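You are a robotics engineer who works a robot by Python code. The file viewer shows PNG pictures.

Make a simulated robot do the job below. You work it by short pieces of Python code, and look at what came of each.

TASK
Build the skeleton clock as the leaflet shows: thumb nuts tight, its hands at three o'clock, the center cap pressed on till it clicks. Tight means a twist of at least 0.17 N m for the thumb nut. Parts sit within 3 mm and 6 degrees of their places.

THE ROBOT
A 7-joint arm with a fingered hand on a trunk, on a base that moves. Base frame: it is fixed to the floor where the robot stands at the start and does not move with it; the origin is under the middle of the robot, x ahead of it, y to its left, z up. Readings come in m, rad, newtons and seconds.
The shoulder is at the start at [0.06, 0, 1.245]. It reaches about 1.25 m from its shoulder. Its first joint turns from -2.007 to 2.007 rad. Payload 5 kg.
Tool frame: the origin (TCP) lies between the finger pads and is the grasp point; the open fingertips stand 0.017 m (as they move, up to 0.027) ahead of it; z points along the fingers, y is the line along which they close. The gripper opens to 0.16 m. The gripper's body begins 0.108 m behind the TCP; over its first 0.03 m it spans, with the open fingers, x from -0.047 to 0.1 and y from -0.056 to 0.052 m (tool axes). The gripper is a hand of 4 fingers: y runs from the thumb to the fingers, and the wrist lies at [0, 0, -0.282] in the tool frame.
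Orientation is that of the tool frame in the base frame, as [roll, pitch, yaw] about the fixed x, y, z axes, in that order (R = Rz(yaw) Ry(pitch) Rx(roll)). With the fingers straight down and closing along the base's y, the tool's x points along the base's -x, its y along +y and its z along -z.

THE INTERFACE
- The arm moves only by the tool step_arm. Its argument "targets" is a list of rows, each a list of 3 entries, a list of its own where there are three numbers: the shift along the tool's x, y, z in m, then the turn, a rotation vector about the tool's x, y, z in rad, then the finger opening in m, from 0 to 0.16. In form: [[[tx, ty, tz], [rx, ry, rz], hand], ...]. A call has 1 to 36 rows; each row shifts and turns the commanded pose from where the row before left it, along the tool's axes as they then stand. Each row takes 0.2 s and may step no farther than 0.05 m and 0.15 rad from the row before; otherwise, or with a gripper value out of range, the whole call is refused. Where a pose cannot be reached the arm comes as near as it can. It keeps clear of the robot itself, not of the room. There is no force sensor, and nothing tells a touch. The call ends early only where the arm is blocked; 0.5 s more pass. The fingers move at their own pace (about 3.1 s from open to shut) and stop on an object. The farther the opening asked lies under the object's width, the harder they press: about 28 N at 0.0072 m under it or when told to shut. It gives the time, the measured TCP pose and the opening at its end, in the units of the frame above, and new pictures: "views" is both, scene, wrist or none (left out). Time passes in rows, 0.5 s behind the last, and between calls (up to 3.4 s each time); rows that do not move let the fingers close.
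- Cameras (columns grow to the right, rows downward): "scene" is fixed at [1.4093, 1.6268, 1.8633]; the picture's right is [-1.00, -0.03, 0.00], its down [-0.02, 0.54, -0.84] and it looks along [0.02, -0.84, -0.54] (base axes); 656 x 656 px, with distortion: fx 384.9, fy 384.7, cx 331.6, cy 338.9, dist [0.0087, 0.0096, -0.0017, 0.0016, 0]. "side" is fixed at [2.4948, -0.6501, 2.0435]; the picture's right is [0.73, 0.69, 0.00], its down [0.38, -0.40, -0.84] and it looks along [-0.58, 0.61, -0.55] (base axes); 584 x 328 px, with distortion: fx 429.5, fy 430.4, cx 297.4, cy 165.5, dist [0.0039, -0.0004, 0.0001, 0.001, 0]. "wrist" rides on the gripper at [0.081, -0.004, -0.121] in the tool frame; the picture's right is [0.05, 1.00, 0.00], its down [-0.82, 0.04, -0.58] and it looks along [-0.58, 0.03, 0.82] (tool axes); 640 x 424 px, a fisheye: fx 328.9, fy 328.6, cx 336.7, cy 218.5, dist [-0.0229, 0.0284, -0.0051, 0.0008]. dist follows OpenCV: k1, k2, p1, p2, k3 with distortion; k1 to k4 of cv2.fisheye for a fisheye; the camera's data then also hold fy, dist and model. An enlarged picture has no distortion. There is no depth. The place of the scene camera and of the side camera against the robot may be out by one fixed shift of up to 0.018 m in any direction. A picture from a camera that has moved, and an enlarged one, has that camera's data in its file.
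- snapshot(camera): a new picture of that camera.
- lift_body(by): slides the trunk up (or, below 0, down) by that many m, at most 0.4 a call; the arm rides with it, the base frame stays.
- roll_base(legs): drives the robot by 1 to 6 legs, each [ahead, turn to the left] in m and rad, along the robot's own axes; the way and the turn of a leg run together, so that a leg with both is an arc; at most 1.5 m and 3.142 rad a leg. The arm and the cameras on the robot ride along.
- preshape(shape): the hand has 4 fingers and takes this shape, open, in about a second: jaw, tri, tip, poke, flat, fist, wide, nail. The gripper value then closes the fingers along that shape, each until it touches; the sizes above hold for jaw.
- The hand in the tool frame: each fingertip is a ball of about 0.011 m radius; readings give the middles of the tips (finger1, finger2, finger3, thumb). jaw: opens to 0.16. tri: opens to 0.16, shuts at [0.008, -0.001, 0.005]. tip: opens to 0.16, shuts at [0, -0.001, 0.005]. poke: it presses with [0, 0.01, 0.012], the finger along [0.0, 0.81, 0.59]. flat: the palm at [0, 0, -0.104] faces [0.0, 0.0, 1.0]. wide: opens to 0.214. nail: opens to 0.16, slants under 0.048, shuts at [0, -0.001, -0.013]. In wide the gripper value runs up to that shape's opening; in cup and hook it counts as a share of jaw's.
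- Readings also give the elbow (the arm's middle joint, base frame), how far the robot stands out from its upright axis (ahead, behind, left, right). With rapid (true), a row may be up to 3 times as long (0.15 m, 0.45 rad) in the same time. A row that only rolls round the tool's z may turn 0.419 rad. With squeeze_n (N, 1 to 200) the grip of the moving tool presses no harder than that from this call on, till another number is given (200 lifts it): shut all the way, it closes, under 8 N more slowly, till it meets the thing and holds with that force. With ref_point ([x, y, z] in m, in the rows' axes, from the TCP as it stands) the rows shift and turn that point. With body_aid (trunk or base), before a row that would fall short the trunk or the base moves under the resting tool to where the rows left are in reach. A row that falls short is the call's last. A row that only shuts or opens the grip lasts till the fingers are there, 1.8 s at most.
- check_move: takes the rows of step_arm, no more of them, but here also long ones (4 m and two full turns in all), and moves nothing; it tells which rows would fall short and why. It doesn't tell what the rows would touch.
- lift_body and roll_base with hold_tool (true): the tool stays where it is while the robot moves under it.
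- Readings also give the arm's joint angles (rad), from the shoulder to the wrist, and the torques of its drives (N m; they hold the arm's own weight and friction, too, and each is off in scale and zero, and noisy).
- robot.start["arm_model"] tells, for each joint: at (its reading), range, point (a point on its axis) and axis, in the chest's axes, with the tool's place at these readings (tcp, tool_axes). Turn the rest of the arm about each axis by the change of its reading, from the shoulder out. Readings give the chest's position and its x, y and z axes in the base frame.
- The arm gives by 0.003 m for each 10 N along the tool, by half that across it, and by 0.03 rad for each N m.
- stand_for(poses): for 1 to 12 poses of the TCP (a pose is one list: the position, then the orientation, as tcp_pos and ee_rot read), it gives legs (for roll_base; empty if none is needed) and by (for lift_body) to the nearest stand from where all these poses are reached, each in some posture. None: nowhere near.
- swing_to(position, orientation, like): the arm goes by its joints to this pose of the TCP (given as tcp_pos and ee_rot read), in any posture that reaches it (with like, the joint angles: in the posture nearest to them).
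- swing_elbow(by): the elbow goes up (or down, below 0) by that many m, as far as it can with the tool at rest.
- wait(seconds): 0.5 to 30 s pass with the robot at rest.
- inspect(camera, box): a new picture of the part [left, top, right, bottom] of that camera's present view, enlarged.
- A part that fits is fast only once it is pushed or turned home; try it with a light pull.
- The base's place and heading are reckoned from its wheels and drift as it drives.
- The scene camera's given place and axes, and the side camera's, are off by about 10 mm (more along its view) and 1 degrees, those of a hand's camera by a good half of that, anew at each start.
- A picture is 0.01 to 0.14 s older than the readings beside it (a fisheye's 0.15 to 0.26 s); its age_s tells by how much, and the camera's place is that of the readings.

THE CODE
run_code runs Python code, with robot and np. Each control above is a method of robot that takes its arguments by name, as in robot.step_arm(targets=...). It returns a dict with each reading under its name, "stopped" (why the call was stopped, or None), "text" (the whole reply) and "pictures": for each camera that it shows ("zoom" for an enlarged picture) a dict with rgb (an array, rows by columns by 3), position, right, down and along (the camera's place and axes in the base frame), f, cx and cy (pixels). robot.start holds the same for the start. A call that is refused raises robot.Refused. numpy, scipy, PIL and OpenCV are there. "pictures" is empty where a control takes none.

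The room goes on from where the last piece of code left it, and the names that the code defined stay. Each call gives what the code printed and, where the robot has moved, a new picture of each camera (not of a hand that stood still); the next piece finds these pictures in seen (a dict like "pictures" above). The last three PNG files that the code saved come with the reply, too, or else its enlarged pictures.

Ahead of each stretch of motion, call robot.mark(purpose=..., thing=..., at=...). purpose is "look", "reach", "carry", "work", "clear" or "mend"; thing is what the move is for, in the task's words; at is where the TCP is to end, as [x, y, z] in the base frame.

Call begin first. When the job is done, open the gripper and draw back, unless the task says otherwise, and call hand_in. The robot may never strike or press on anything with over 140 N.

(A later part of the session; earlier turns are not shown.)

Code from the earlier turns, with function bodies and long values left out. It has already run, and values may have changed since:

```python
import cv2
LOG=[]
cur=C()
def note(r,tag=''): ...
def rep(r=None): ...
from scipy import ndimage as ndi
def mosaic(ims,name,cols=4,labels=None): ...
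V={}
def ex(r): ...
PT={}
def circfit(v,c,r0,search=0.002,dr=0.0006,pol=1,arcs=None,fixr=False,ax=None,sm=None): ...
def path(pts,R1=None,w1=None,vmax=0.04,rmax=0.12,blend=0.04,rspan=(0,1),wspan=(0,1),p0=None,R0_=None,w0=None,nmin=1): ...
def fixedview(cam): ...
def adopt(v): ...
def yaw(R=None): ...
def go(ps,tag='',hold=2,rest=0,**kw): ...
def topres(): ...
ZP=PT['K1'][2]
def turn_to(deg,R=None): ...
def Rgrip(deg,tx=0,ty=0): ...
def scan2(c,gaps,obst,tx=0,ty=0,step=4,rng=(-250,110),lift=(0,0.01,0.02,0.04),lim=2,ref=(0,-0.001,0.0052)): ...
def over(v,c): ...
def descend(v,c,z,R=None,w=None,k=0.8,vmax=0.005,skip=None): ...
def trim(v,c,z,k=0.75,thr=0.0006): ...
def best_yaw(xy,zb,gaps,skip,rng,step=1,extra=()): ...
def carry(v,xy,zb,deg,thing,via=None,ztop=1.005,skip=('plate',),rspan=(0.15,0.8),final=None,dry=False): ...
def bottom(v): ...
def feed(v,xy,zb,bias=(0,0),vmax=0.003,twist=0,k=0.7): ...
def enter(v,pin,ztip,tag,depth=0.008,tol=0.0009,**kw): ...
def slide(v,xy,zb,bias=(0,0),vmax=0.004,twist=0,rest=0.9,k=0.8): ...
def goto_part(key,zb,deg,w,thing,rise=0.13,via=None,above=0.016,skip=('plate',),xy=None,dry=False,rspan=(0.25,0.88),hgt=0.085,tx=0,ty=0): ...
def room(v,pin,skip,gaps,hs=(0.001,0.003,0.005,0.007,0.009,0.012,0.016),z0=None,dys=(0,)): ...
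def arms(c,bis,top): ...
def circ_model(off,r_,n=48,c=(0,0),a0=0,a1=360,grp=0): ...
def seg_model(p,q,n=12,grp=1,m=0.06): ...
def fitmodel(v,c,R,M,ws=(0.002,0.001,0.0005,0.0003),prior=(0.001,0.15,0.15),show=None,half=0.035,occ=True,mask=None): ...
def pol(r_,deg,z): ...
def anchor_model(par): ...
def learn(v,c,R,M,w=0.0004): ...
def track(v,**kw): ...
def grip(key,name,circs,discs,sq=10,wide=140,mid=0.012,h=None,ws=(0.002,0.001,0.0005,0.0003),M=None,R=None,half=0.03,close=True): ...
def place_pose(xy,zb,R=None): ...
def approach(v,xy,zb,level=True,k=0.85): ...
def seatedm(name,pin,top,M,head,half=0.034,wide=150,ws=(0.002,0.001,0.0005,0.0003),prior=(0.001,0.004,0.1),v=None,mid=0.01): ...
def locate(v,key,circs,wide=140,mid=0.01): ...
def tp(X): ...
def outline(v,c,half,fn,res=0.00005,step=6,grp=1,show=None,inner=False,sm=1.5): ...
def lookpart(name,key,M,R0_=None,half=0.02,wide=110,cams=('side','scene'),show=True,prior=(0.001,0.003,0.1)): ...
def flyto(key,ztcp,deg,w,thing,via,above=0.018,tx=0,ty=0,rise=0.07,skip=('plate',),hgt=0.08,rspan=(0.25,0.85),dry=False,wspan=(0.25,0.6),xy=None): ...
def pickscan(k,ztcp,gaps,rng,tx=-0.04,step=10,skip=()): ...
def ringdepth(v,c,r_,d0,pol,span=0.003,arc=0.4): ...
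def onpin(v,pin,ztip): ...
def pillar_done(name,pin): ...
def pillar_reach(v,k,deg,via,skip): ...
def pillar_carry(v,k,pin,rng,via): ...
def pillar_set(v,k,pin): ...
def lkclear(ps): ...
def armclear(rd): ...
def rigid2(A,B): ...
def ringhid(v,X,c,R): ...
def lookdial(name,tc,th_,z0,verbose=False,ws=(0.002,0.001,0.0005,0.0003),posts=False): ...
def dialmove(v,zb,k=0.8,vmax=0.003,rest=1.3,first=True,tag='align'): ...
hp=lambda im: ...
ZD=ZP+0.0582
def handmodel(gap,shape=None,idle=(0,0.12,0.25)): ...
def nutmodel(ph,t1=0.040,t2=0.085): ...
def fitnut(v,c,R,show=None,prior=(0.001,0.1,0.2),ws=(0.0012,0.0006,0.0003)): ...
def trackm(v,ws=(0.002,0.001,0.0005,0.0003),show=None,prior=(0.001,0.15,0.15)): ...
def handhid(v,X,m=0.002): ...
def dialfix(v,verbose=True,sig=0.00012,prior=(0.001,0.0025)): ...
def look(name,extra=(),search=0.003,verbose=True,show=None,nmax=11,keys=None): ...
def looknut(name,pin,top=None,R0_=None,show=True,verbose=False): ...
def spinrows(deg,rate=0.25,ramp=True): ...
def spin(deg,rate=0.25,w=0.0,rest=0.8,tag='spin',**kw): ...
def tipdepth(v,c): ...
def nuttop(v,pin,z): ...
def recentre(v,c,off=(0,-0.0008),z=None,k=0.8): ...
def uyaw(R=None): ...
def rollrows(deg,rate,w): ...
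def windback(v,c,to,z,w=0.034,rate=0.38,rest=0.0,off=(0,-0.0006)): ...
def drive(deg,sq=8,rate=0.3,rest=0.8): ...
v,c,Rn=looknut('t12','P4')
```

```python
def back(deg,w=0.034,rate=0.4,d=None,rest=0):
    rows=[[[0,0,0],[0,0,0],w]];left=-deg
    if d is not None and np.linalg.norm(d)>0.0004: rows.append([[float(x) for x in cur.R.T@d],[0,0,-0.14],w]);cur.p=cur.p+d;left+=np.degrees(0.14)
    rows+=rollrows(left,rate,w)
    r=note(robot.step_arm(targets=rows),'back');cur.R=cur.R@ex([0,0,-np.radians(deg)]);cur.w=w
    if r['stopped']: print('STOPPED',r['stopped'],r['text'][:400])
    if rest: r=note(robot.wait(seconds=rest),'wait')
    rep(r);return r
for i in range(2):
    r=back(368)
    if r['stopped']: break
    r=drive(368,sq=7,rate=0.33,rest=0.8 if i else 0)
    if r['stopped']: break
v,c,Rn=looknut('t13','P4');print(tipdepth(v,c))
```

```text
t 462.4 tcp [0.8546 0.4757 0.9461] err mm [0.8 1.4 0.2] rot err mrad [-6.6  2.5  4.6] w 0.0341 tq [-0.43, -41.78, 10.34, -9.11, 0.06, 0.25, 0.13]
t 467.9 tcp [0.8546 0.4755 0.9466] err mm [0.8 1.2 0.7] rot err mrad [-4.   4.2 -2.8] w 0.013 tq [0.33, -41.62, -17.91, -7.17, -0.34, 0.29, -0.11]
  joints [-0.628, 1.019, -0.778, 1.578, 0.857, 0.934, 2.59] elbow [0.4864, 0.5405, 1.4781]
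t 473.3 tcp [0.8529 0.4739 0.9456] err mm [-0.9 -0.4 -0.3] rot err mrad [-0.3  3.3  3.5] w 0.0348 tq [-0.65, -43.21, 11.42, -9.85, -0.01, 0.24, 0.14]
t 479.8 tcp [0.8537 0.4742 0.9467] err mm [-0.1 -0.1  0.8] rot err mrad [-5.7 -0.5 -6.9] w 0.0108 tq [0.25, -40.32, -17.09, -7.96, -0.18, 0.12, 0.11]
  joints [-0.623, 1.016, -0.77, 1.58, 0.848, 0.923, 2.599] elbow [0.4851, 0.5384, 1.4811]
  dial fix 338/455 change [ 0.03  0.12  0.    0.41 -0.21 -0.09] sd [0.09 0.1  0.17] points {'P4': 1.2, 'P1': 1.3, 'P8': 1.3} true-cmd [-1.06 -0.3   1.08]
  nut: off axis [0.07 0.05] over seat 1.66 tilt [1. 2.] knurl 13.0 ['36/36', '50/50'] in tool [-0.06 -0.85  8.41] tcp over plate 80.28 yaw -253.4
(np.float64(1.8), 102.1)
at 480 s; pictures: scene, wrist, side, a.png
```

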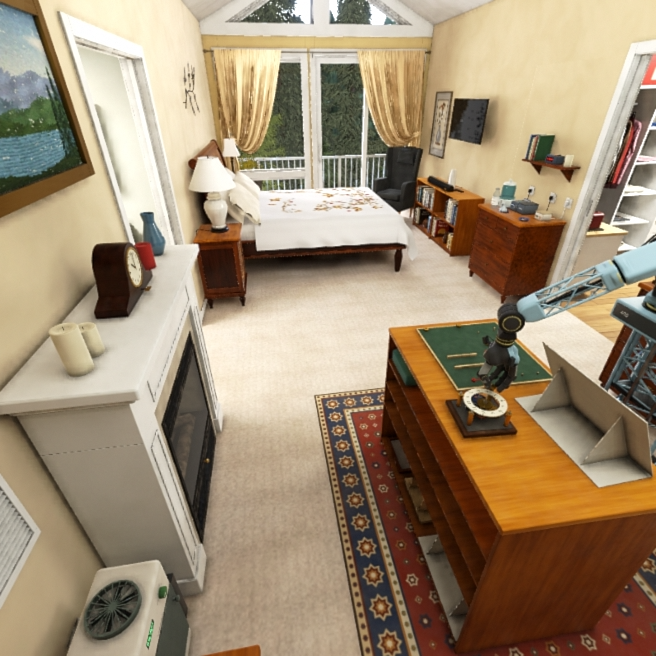

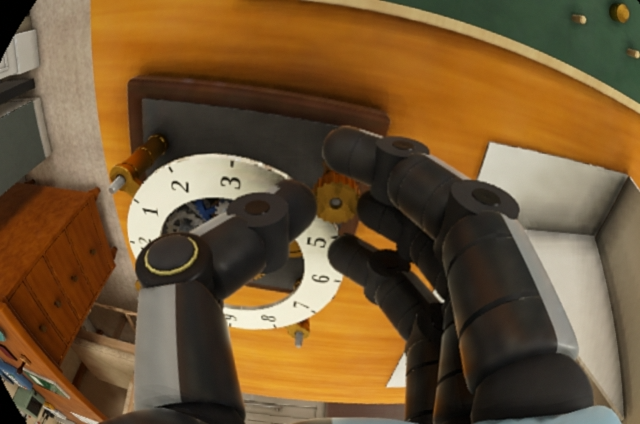

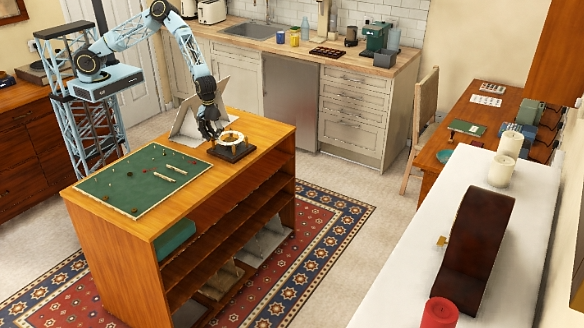

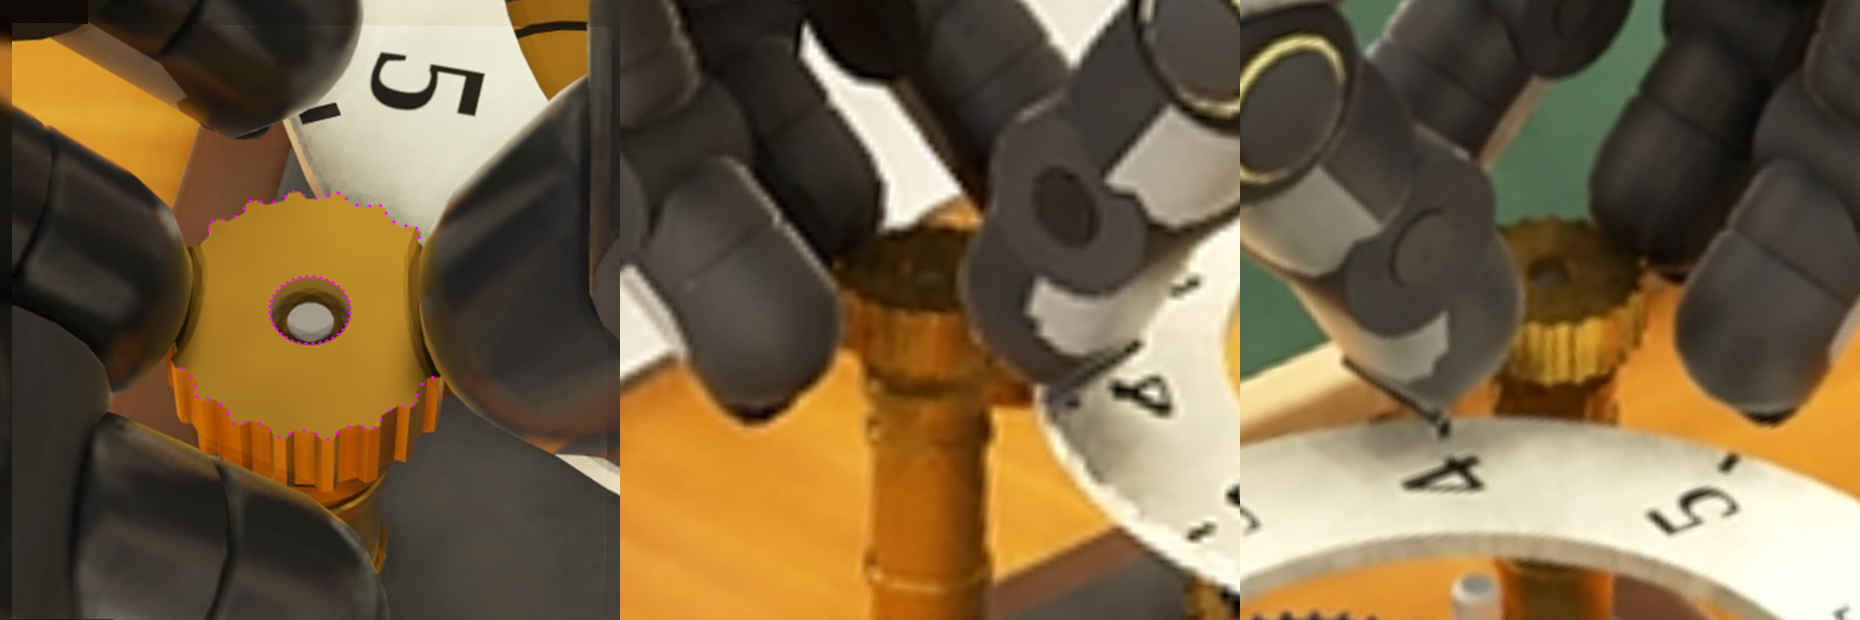

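```python
def tq7(n=6):
    T=np.array([note(robot.wait(seconds=0.5),'wait')['joint torques'] for i in range(n)]);return np.round(T.mean(0),3),np.round(T[:,6].std(),3)
r=spin(8,0.07,rest=0.6)
v,c,Rn=looknut('t14','P4');print(tipdepth(v,c),tq7(4))
```

```text
t 481.2 tcp [0.8535 0.4745 0.9465] err mm [-0.3  0.2  0.6] rot err mrad [-4.8 -1.4 -3.2] w 0.0108 tq [-0.21, -40.26, -17.02, -7.85, 0.1, 0.13, 0.09]
  joints [-0.644, 1.031, -0.806, 1.581, 0.887, 0.941, 2.709]
  dial fix 320/454 change [ 0.04  0.14 -0.01  0.4  -0.15 -0.39] sd [0.09 0.11 0.17] points {'P4': 1.3, 'P1': 1.0, 'P8': 1.5} true-cmd [-1.32  0.02  0.93]
  nut: off axis [0.03 0.15] over seat 1.5 tilt [ 1. -0.] knurl 6.25 ['36/36', '52/53'] in tool [ 0.09 -1.01  8.43] tcp over plate 80.13 yaw -261.2
(np.float64(1.78), 111.8) (array([ -0.06 , -40.15 , -16.85 ,  -7.982,   0.098,   0.15 ,   0.105]), np.float64(0.005))
at 483 s; pictures: scene, wrist, side, a.png
```

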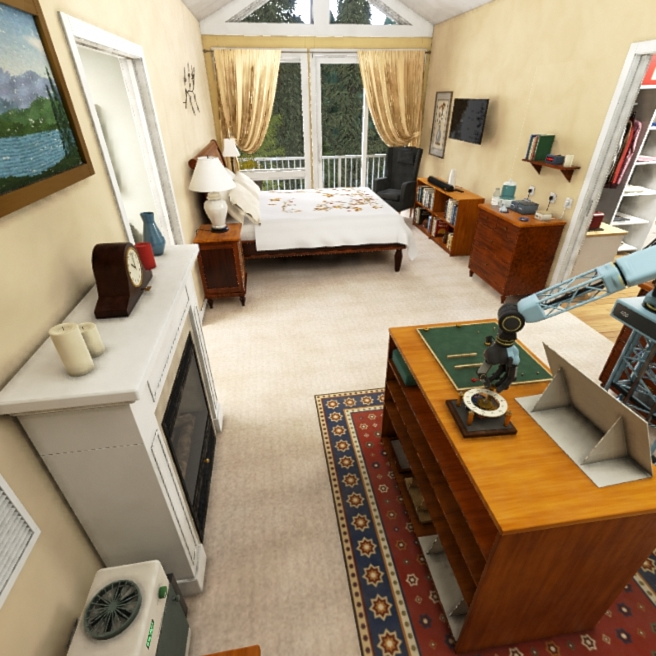

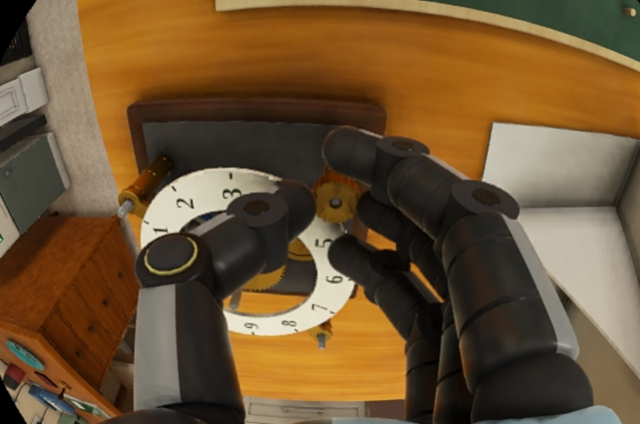

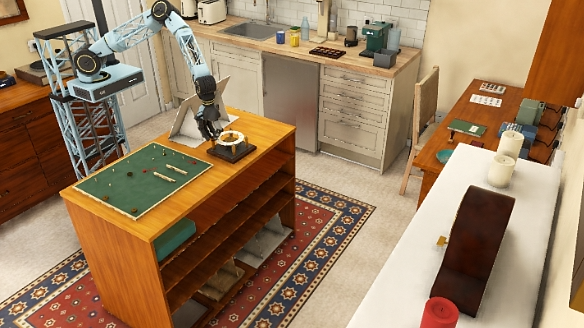

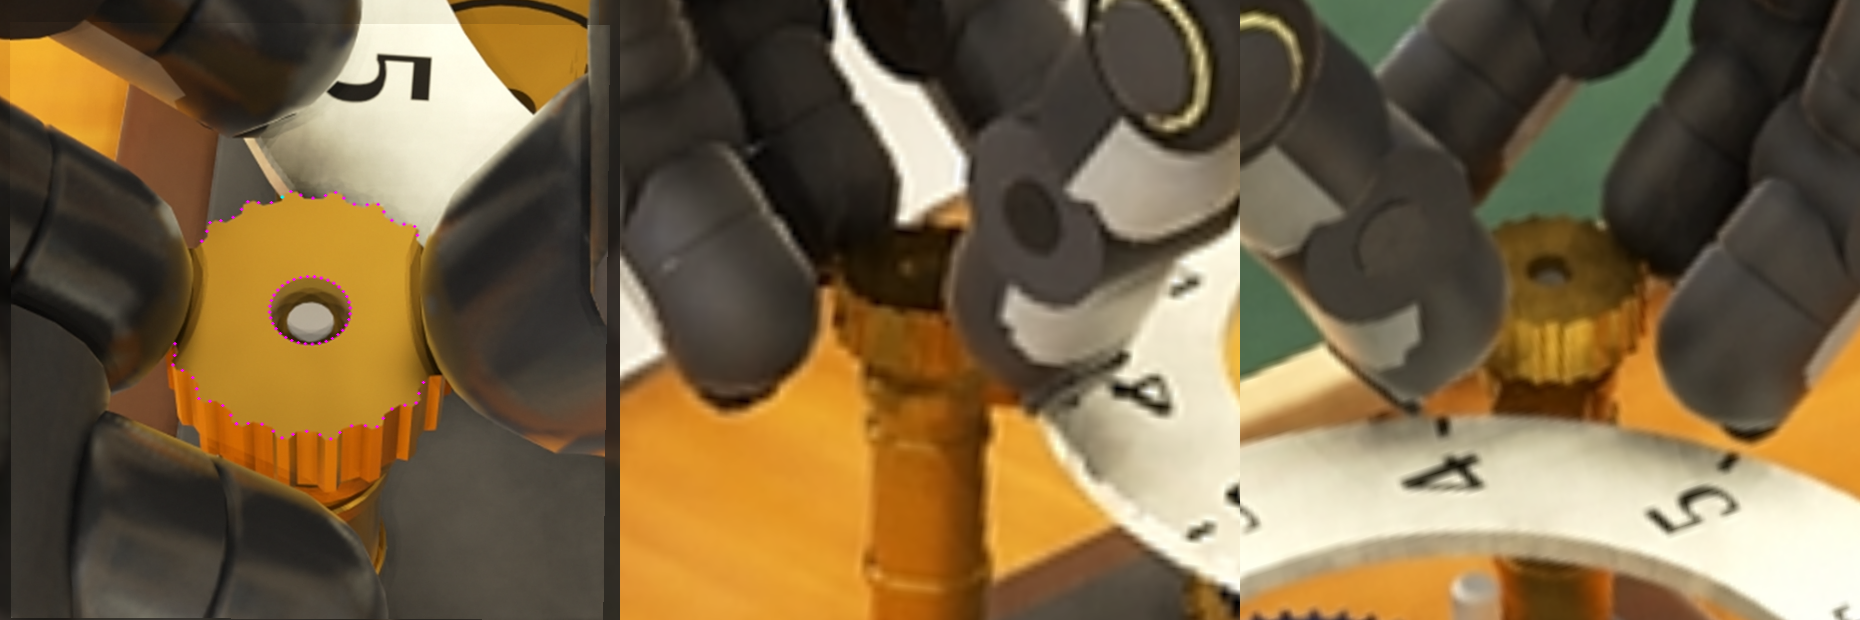

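```python
def drive(deg,sq=8,rate=0.33,rest=0.8,pause=2,tail=None):
    rows=[[[0,0,0],[0,0,0],0.0]]*(1+pause)+rollrows(deg,rate,0.0)
    r=note(robot.step_arm(targets=rows,squeeze_n=sq),'drive');cur.R=cur.R@ex([0,0,np.radians(deg)]);cur.w=0.0
    if r['stopped']: print('STOPPED',r['stopped'],r['text'][:400])
    if rest: r=note(robot.wait(seconds=rest),'wait')
    rep(r);print('  j7',r['joint angles'][6]);return r
r=back(380,w=0.033,d=np.array([0.0006,0,-0.0007]),rest=0.4)
v,c,Rn=looknut('t15','P4',show=False);print(tipdepth(v,c))
r=drive(380)
v,c,Rn=looknut('t16','P4');print(tipdepth(v,c))
```

```text
Traceback (most recent call last):
  File "code165", line 8, in <module>
    r=back(380,w=0.033,d=np.array([0.0006,0,-0.0007]),rest=0.4)
  File "code163", line 8, in back
    if rest: r=note(robot.wait(seconds=rest),'wait')
                    ~~~~~~~~~~^^^^^^^^^^^^^^
Refused: 0.4 is not a number from 0.5 to 30
at 489 s; pictures: scene, wrist, side
```

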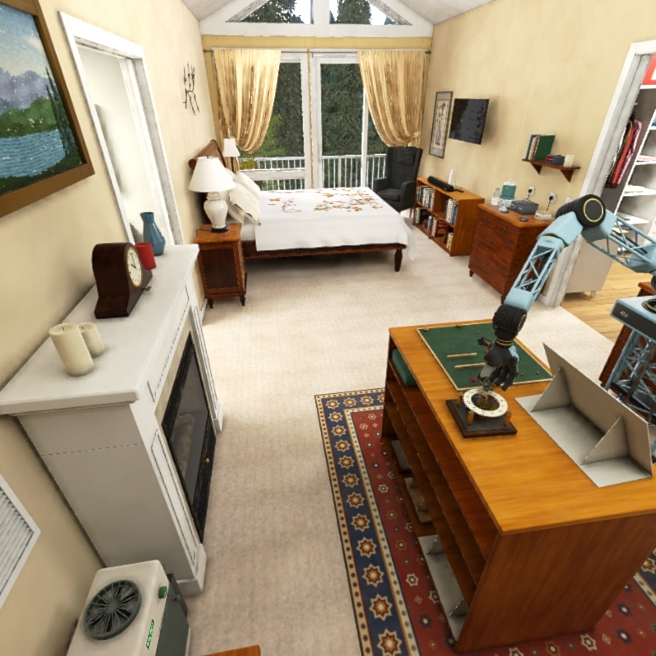

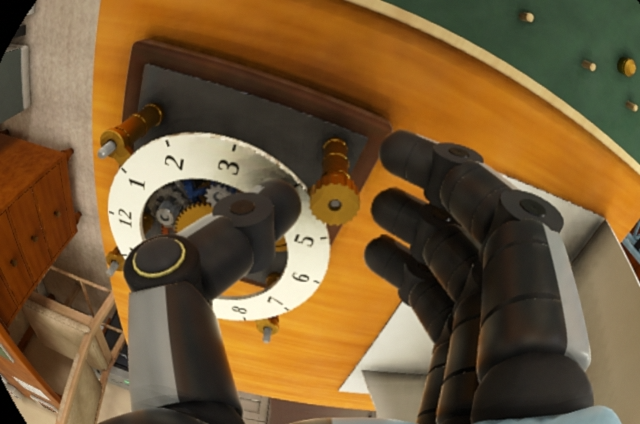

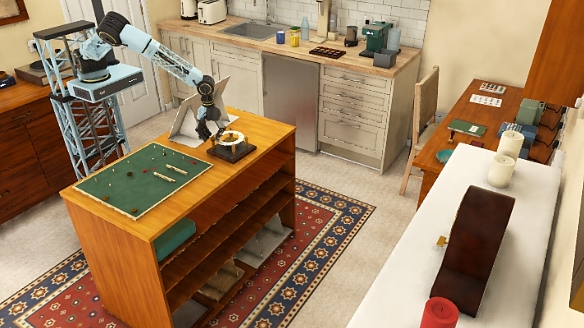

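```python
r=note(robot.wait(seconds=0.5),'wait')
v,c,Rn=looknut('t15','P4',show=False);print(tipdepth(v,c))
r=drive(380)
v,c,Rn=looknut('t16','P4');print(tipdepth(v,c))
```

```text
dial fix 216/522 change [0.03 0.03 0.09 0.03 0.76 0.13] sd [0.07 0.09 0.14] points {'P4': 0.9, 'P1': 0.3, 'Bblue': 0.8, 'TPb': 0.5, 'Bescape': 1.2, 'TPe': 0.6, 'P11': 0.2, 'P8': 1.2} true-cmd [-1.5  -0.56 -0.96]
  nut: off axis [ 0. -0.] over seat 1.67 tilt [-0.  2.] knurl 6.24 ['36/36', '72/80'] in tool [-0.15 -0.75  5.67] tcp over plate 77.54 yaw 119.0
(np.float64(1.76), 103.5)
t 496.2 tcp [0.8542 0.4743 0.9443] err mm [-0.2 -0.  -0.9] rot err mrad [-2.9  5.9 -7.2] w 0.013 tq [-0.37, -40.32, -16.66, -7.41, -0.09, 0.45, 0.1]
  j7 2.714
  dial fix 232/442 change [ 0.02  0.04  0.14  0.99  1.12 -0.12] sd [0.09 0.11 0.17] points {'P4': 1.1, 'P1': 0.5, 'P8': 2.2} true-cmd [-1.69 -0.81 -0.15]
  nut: off axis [0.01 0.13] over seat 0.6 tilt [ 3. -1.] knurl 4.09 ['36/36', '52/52'] in tool [-0.73 -0.93  7.55] tcp over plate 78.35 yaw -261.5
(np.float64(0.82), 111.4)
at 496 s; pictures: scene, wrist, side, a.png
```

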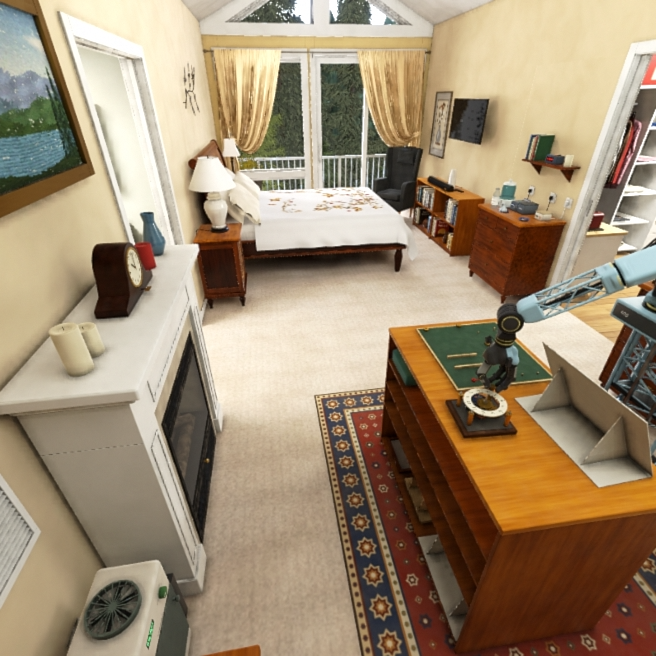

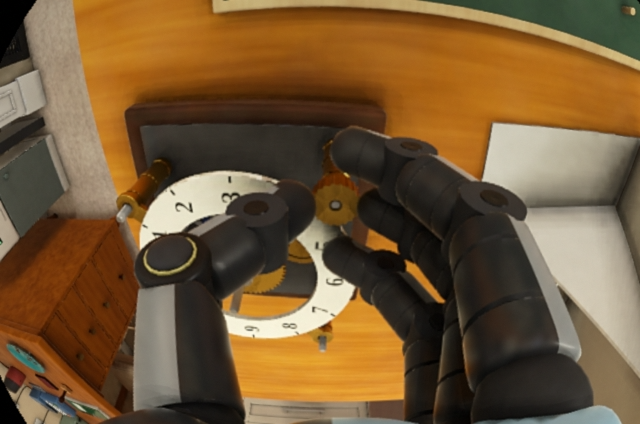

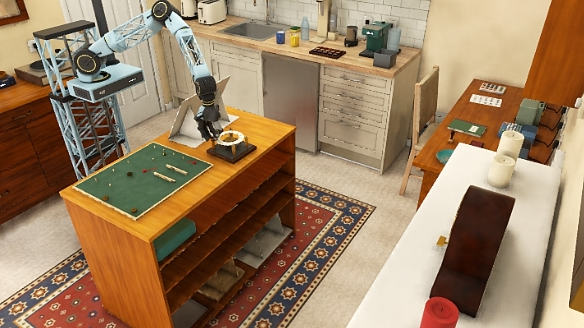

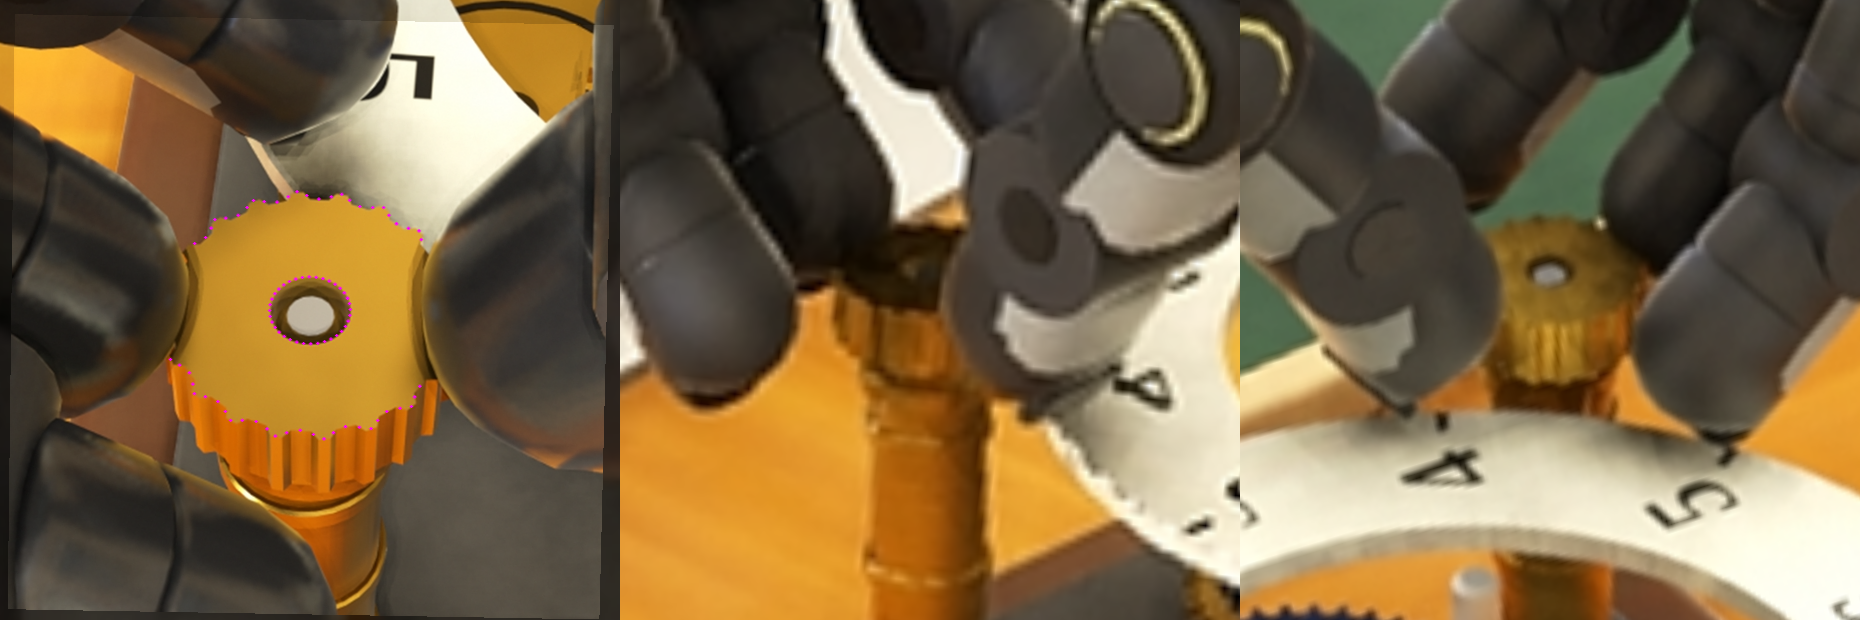

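```python
def basecheck():
    out={}
    for cam in ('side','scene'):
        f=fixedview(cam);f.shoot(np.r_[PT['Pc'][:2],ZP]+[0.09,0.09,0]);f.shoot(np.r_[PT['Pc'][:2],ZP]+[-0.07,0.09,0]);f.shoot(np.r_[PT['Pc'][:2],ZP]+[0.09,-0.07,0]);f.shoot(np.r_[PT['Pc'][:2],ZP]+[-0.07,-0.07,0])
        g=f.top(np.r_[PT['Pc'][:2],ZP-0.001],0.15,0.0004).astype(np.float32).mean(-1);g=ndi.gaussian_filter(g,1)-ndi.gaussian_filter(g,6)
        if cam not in basecheck.ref: basecheck.ref[cam]=g
        out[cam]=g
    return out
basecheck.ref={}
o=basecheck();ims=[]
for cam in ('side','scene'):
    f=fixedview(cam)
    for k in ('P1','P8','P11','Pc'):
        f.shoot(PT[k]);im=f.virt(PT[k],0.012,300)['rgb'].copy();cv2.drawMarker(im,(150,150),(255,0,255),0,60);ims.append(im)
mosaic(ims,'b.png',4)
r=back(380,w=0.033,d=np.array([0.001,0.0004,0.0]))
r=drive(200,sq=10,rate=0.3)
v,c,Rn=looknut('t17','P4');print(tipdepth(v,c),tq7(2))
```

```text
t 501.8 tcp [0.8558 0.474  0.945 ] err mm [ 0.4 -0.7 -0.2] rot err mrad [-3.2  1.7  1.7] w 0.0336 tq [-0.58, -42.4, 11.0, -9.35, 0.12, 0.28, 0.12]
t 506.9 tcp [0.854  0.4735 0.9458] err mm [-1.4 -1.2  0.6] rot err mrad [ -6.3   8.5 -12.7] w 0.0121 tq [-1.89, -41.75, -1.44, -12.56, 0.96, -0.58, 0.14]
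  j7 0.08
  dial fix 264/363 change [ 0.03  0.   -0.01 -0.19 -0.19  0.22] sd [0.06 0.05 0.13] points {'Pc': 0.5, 'P4': 0.1, 'Bblue': 0.8, 'TPb': 0.4, 'Bcopper': 0.1, 'TPk': 0.2, 'Bescape': 1.0, 'TPe': 0.3, 'P11': 0.7, 'Banchor': 0.9, 'TPc': 0.1} true-cmd [-1.5  -2.13  0.28]
  nut: off axis [ 0.03 -0.12] over seat 0.37 tilt [-0.  0.] knurl 15.63 ['36/36', '53/53'] in tool [ 1.59 -0.12  8.23] tcp over plate 78.78 yaw -81.7
(np.float64(0.8), 133.3) (array([ -1.875, -41.77 ,  -1.415, -12.51 ,   0.925,  -0.57 ,   0.15 ]), np.float64(0.01))
at 508 s; pictures: scene, wrist, side, b.png, a.png
```

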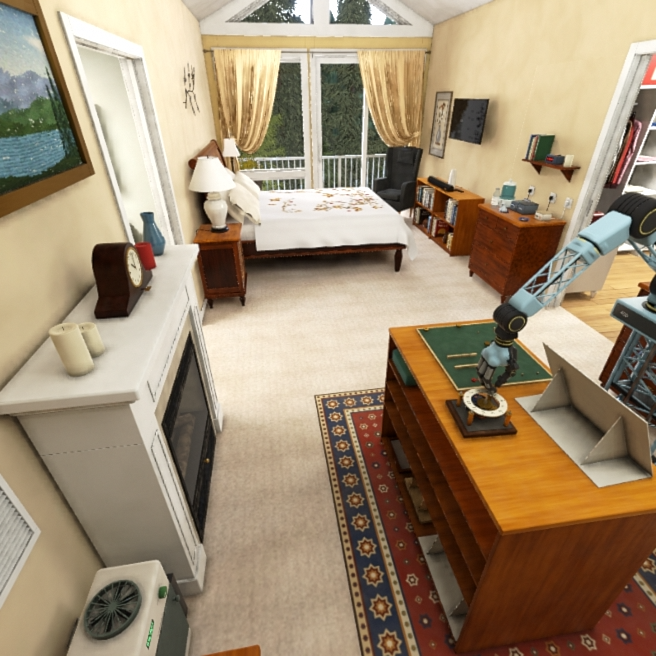

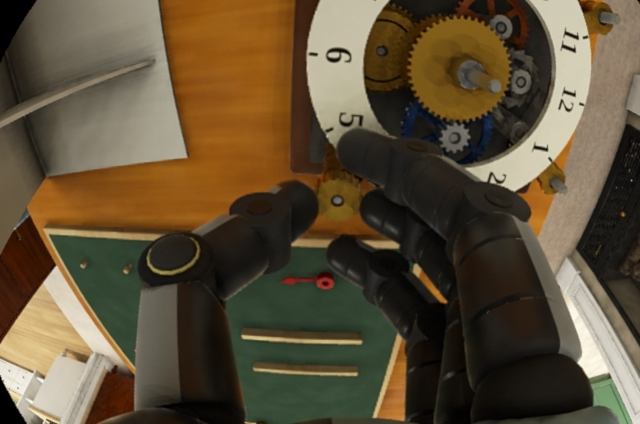

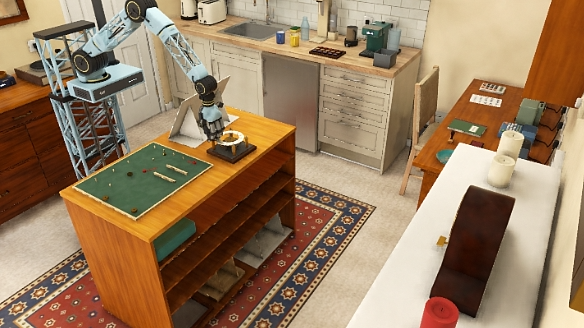

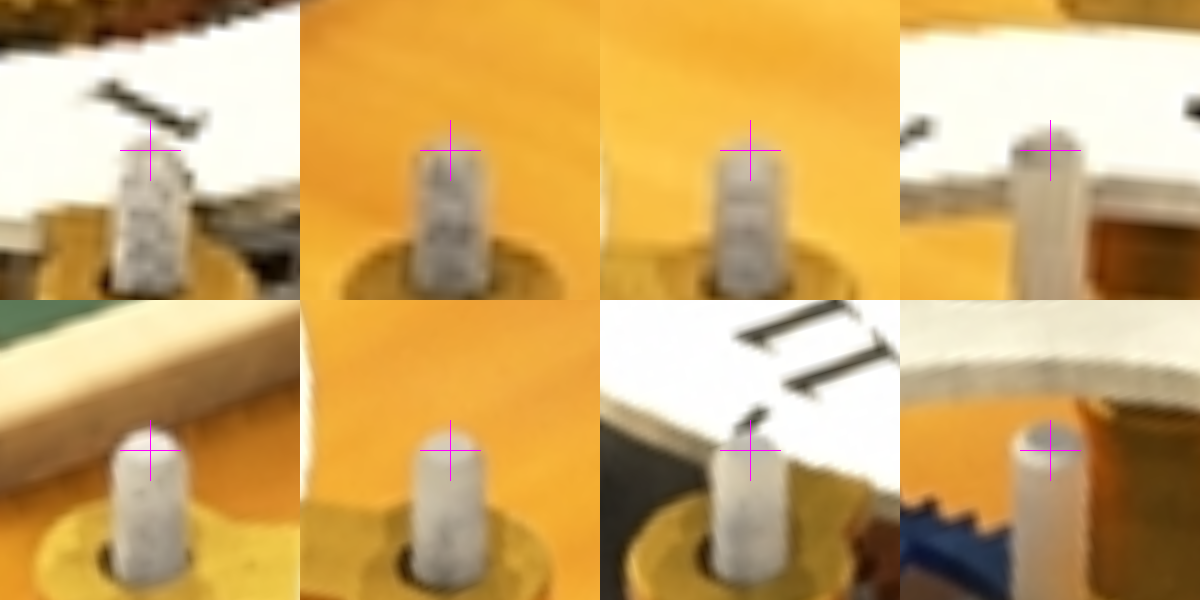

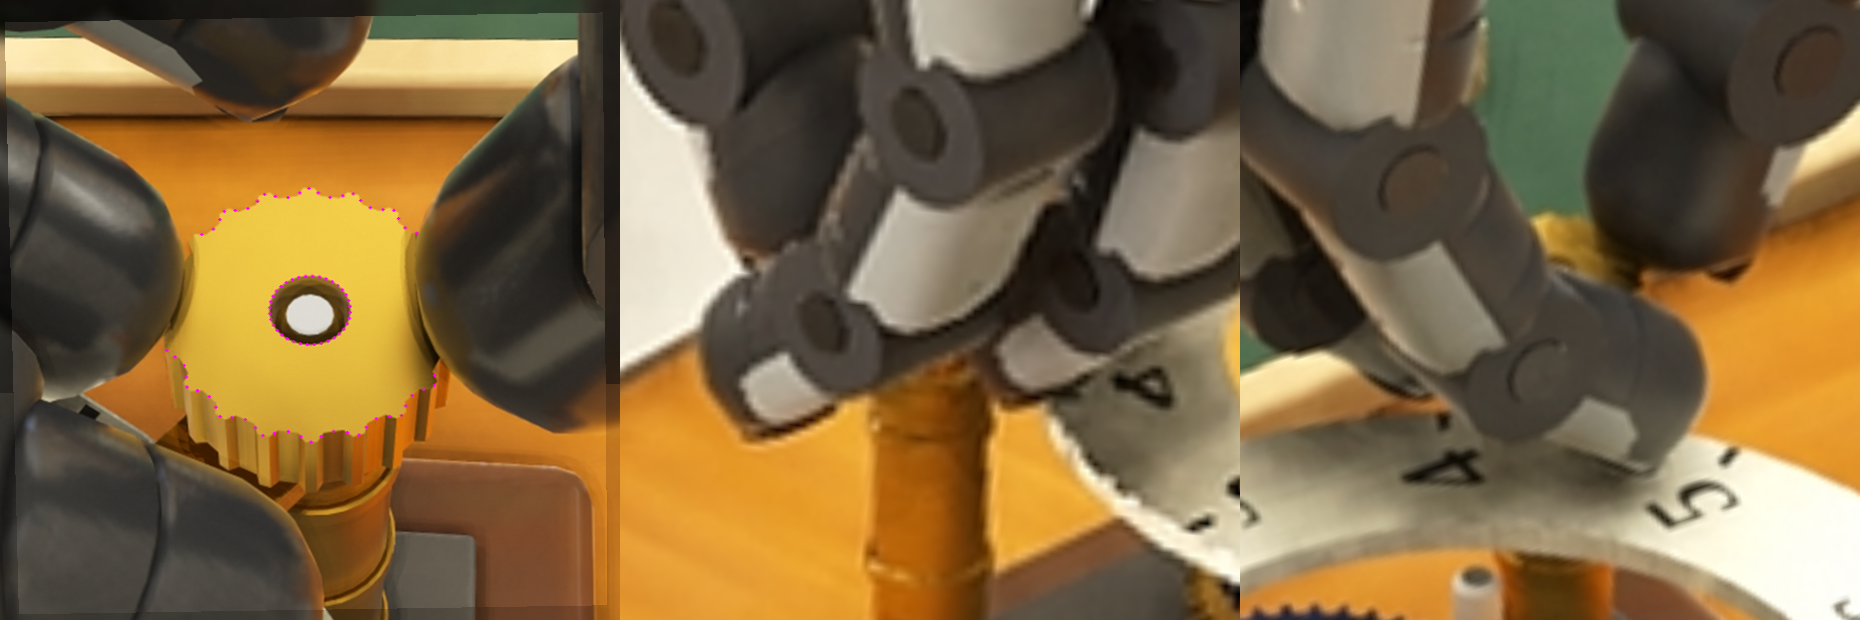

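```python
print([(t_,r_['joint torques'][6]) for t_,r_ in LOG[-22:]])
def tipfit(v,c):
    """depth of the post's tip under the nut's top, from the centre of its whole face"""
    best=None
    d0=tipdepth(v,c)[0]*1e-3;q=circfit(v,c-[0,0,d0],0.002,search=0.0003,dr=0.00015,pol=-1)
    if q is None: return None
    u=c-v.p;h=np.linalg.norm(u[:2]);return round((d0-(q['c']-c)[:2]@u[:2]/h*(-u[2])/h)*1e3,3),round(q['r']*1e3,3),round(q['frac'],2)
for n_ in ('t14','t15','t16','t17'):
    v_=V[n_];print(n_,tipfit(v_,nuttop(v_,'P4',ZD+0.013)))
adopt(v);tg=recentre(v,c,off=(0,-0.0006),z=ZP+0.0783,k=0.6)
ps=path([tg],np.radians(-45),rmax=0.14,nmin=2);r=go(ps,'turn',hold=0,rest=0.7);print([(t_,r_['joint torques'][6]) for t_,r_ in LOG[-2:]])
v,c,Rn=looknut('t18','P4');print(tipfit(v,c),tq7(2))
```

```text
[('drive', 0.06), ('wait', 0.05), ('back', 0.13), ('drive', -0.11), ('back', 0.14), ('drive', 0.11), ('wait', 0.11), ('spin', 0.02), ('wait', 0.09), ('wait', 0.11), ('wait', 0.11), ('wait', 0.1), ('wait', 0.1), ('back', 0.14), ('wait', 0.11), ('drive', 0.09), ('wait', 0.1), ('back', 0.12), ('drive', 0.08), ('wait', 0.14), ('wait', 0.14), ('wait', 0.16)]
t14 (np.float64(1.725), np.float64(1.98), np.float64(1.0))
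t15 (np.float64(1.718), np.float64(1.98), np.float64(1.0))
t16 (np.float64(0.779), np.float64(1.99), np.float64(1.0))
t17 (np.float64(0.773), np.float64(1.992), np.float64(1.0))
t 510.4 tcp [0.8541 0.4759 0.944 ] err mm [ 0.   2.3 -1. ] rot err mrad [ 3.3 -2.2  7.1] w 0.0123 tq [0.09, -41.76, -7.95, -11.24, 0.08, -0.16, 0.11]
[('turn', 0.12), ('wait', 0.11)]
  dial fix 243/289 change [-0.01  0.04 -0.01  0.98  0.05 -0.3 ] sd [0.04 0.04 0.11] points {'TPc': 0.3, 'Pc': 0.2, 'Bblue': 1.0, 'TPb': 0.4, 'P1': 0.1, 'P4': 0.5} true-cmd [0.26 2.65 0.4 ]
  nut: off axis [-0.07 -0.01] over seat 0.5 tilt [ 2. -5.] knurl 15.61 ['36/36', '53/58'] in tool [-2.22  0.48  7.97] tcp over plate 78.7 yaw -126.3
(np.float64(0.789), np.float64(1.988), np.float64(1.0)) (array([ -0.005, -41.85 ,  -8.225, -11.15 ,   0.03 ,  -0.16 ,   0.105]), np.float64(0.005))
at 511 s; pictures: scene, wrist, side, a.png
```

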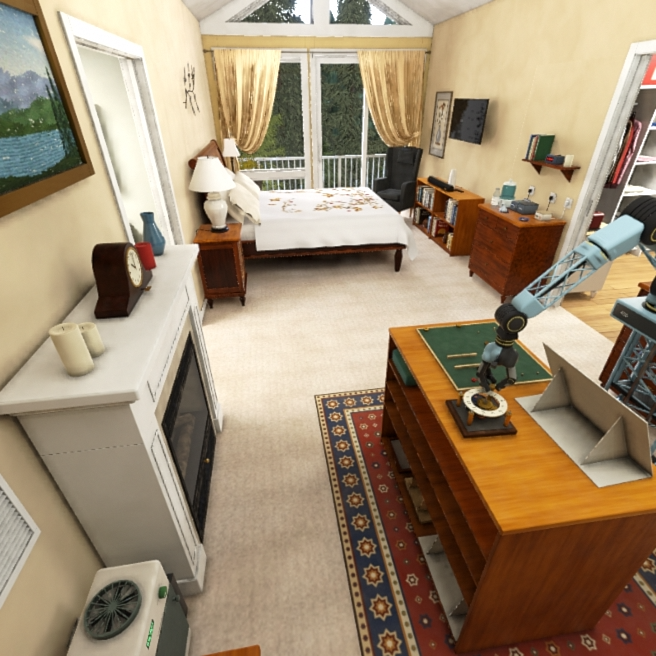

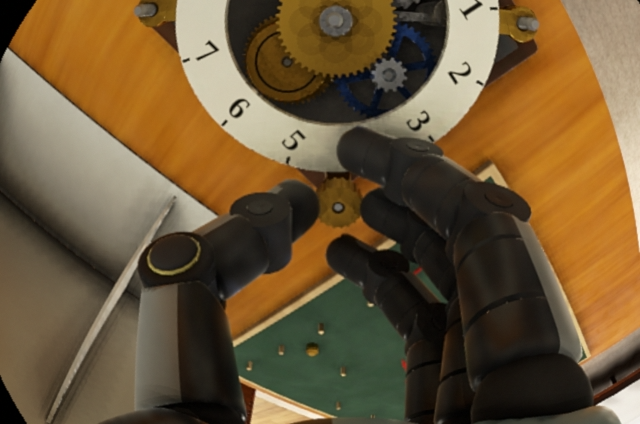

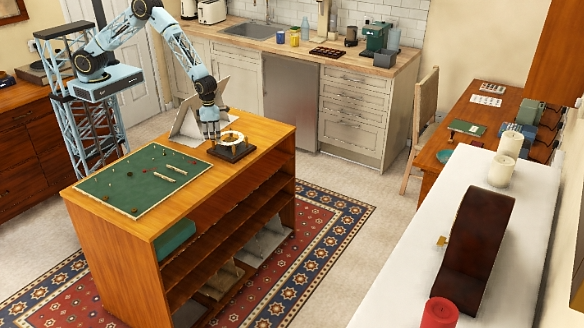

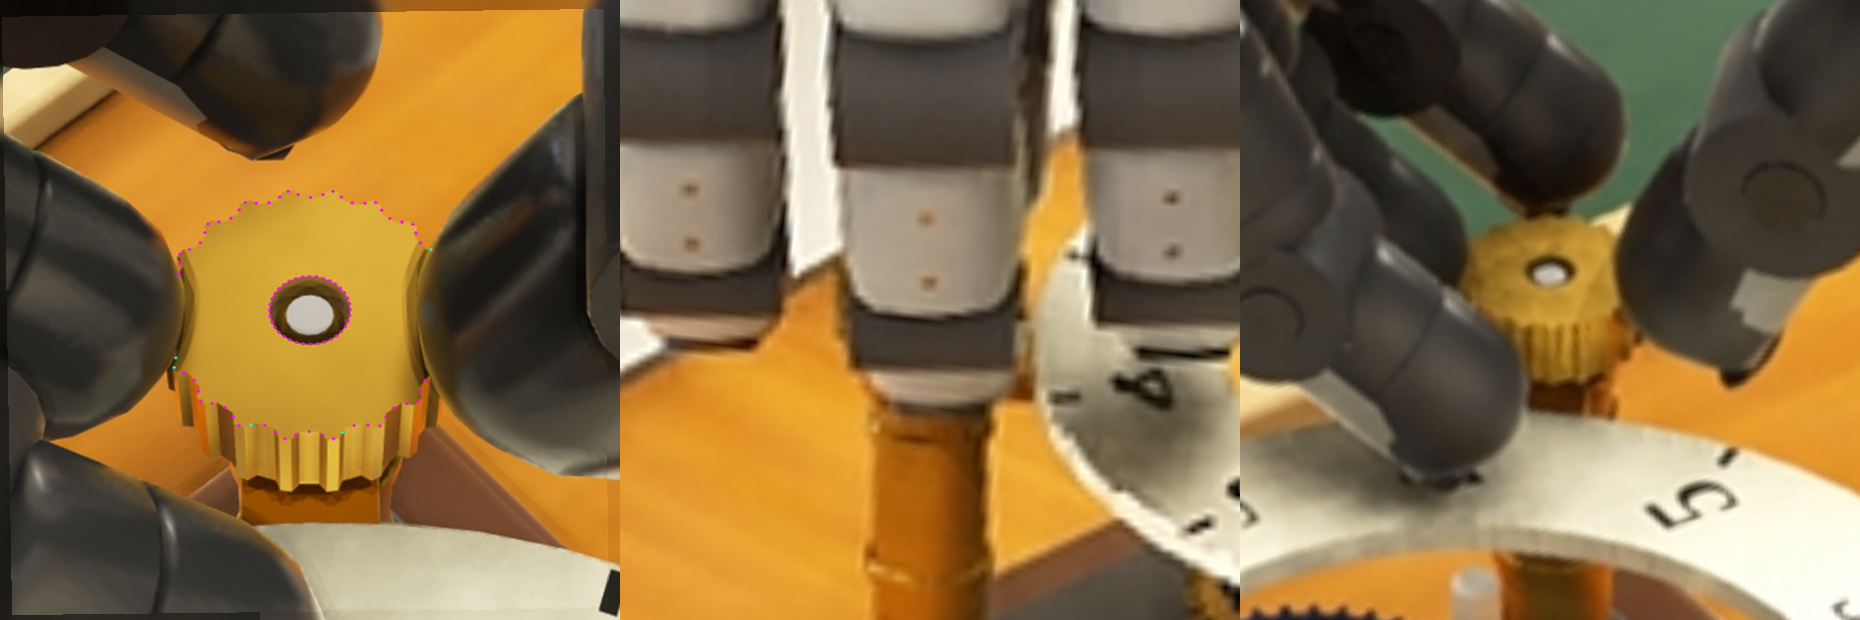

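```python
def snug(v,c,deg,sq,z=None,rate=0.035,k=0.6,n=3):
    tg=recentre(v,c,off=(0,-0.0003),z=z,k=k);rows=[]
    d=cur.R.T@(tg-cur.p);rows.append([[float(x) for x in d],[0,0,0.01],0.0]);rows+=[[[0,0,0],[0,0,0.01],0.0]]*2
    a_=np.radians(deg)-0.03-0.03;m=int(np.ceil(a_/rate));rows+=[[[0,0,0],[0,0,a_/m],0.0]]*m+[[[0,0,0],[0,0,x],0.0] for x in (0.015,0.01,0.005)]
    r=note(robot.step_arm(targets=rows,squeeze_n=sq),'snug');cur.p=tg;cur.R=cur.R@ex([0,0,np.radians(deg)]);rep(r)
    if r['stopped']: print(r['stopped'])
    print('  j7 torque',[r['joint torques'][6]]+[note(robot.wait(seconds=0.5),'wait')['joint torques'][6] for i in range(n)],r['fingertips'])
snug(v,c,15,17,z=ZP+0.078)
v,c,Rn=looknut('t19','P4');print(tipfit(v,c))
```

```text
t 514.0 tcp [0.8539 0.4746 0.9454] err mm [-0.  -0.3  0.7] rot err mrad [-0.1  4.7  3.1] w 0.0113 tq [1.43, -40.13, -11.97, -10.83, -0.44, -0.61, 0.13]
  j7 torque [0.13, 0.16, 0.17, 0.14] [[0.0297, 0.0056, 0.0055], [0.0003, 0.0223, 0.0058], [-0.0293, 0.0042, 0.005], [0.0005, -0.0204, 0.0035]]
  dial fix 284/340 change [ 0.01  0.02  0.01  0.26 -0.19  0.01] sd [0.05 0.04 0.12] points {'TPc': 0.1, 'Pc': 0.3, 'Bblue': 0.8, 'TPb': 0.4, 'P4': 0.3, 'P8': 0.6} true-cmd [-0.58  0.05  0.44]
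  nut: off axis [0.01 0.01] over seat 0.62 tilt [-1. -0.] knurl 13.18 ['36/36', '47/51'] in tool [-0.37  0.73  7.61] tcp over plate 78.44 yaw -141.1
(np.float64(0.761), np.float64(1.988), np.float64(1.0))
at 515 s; pictures: scene, wrist, side, a.png
```

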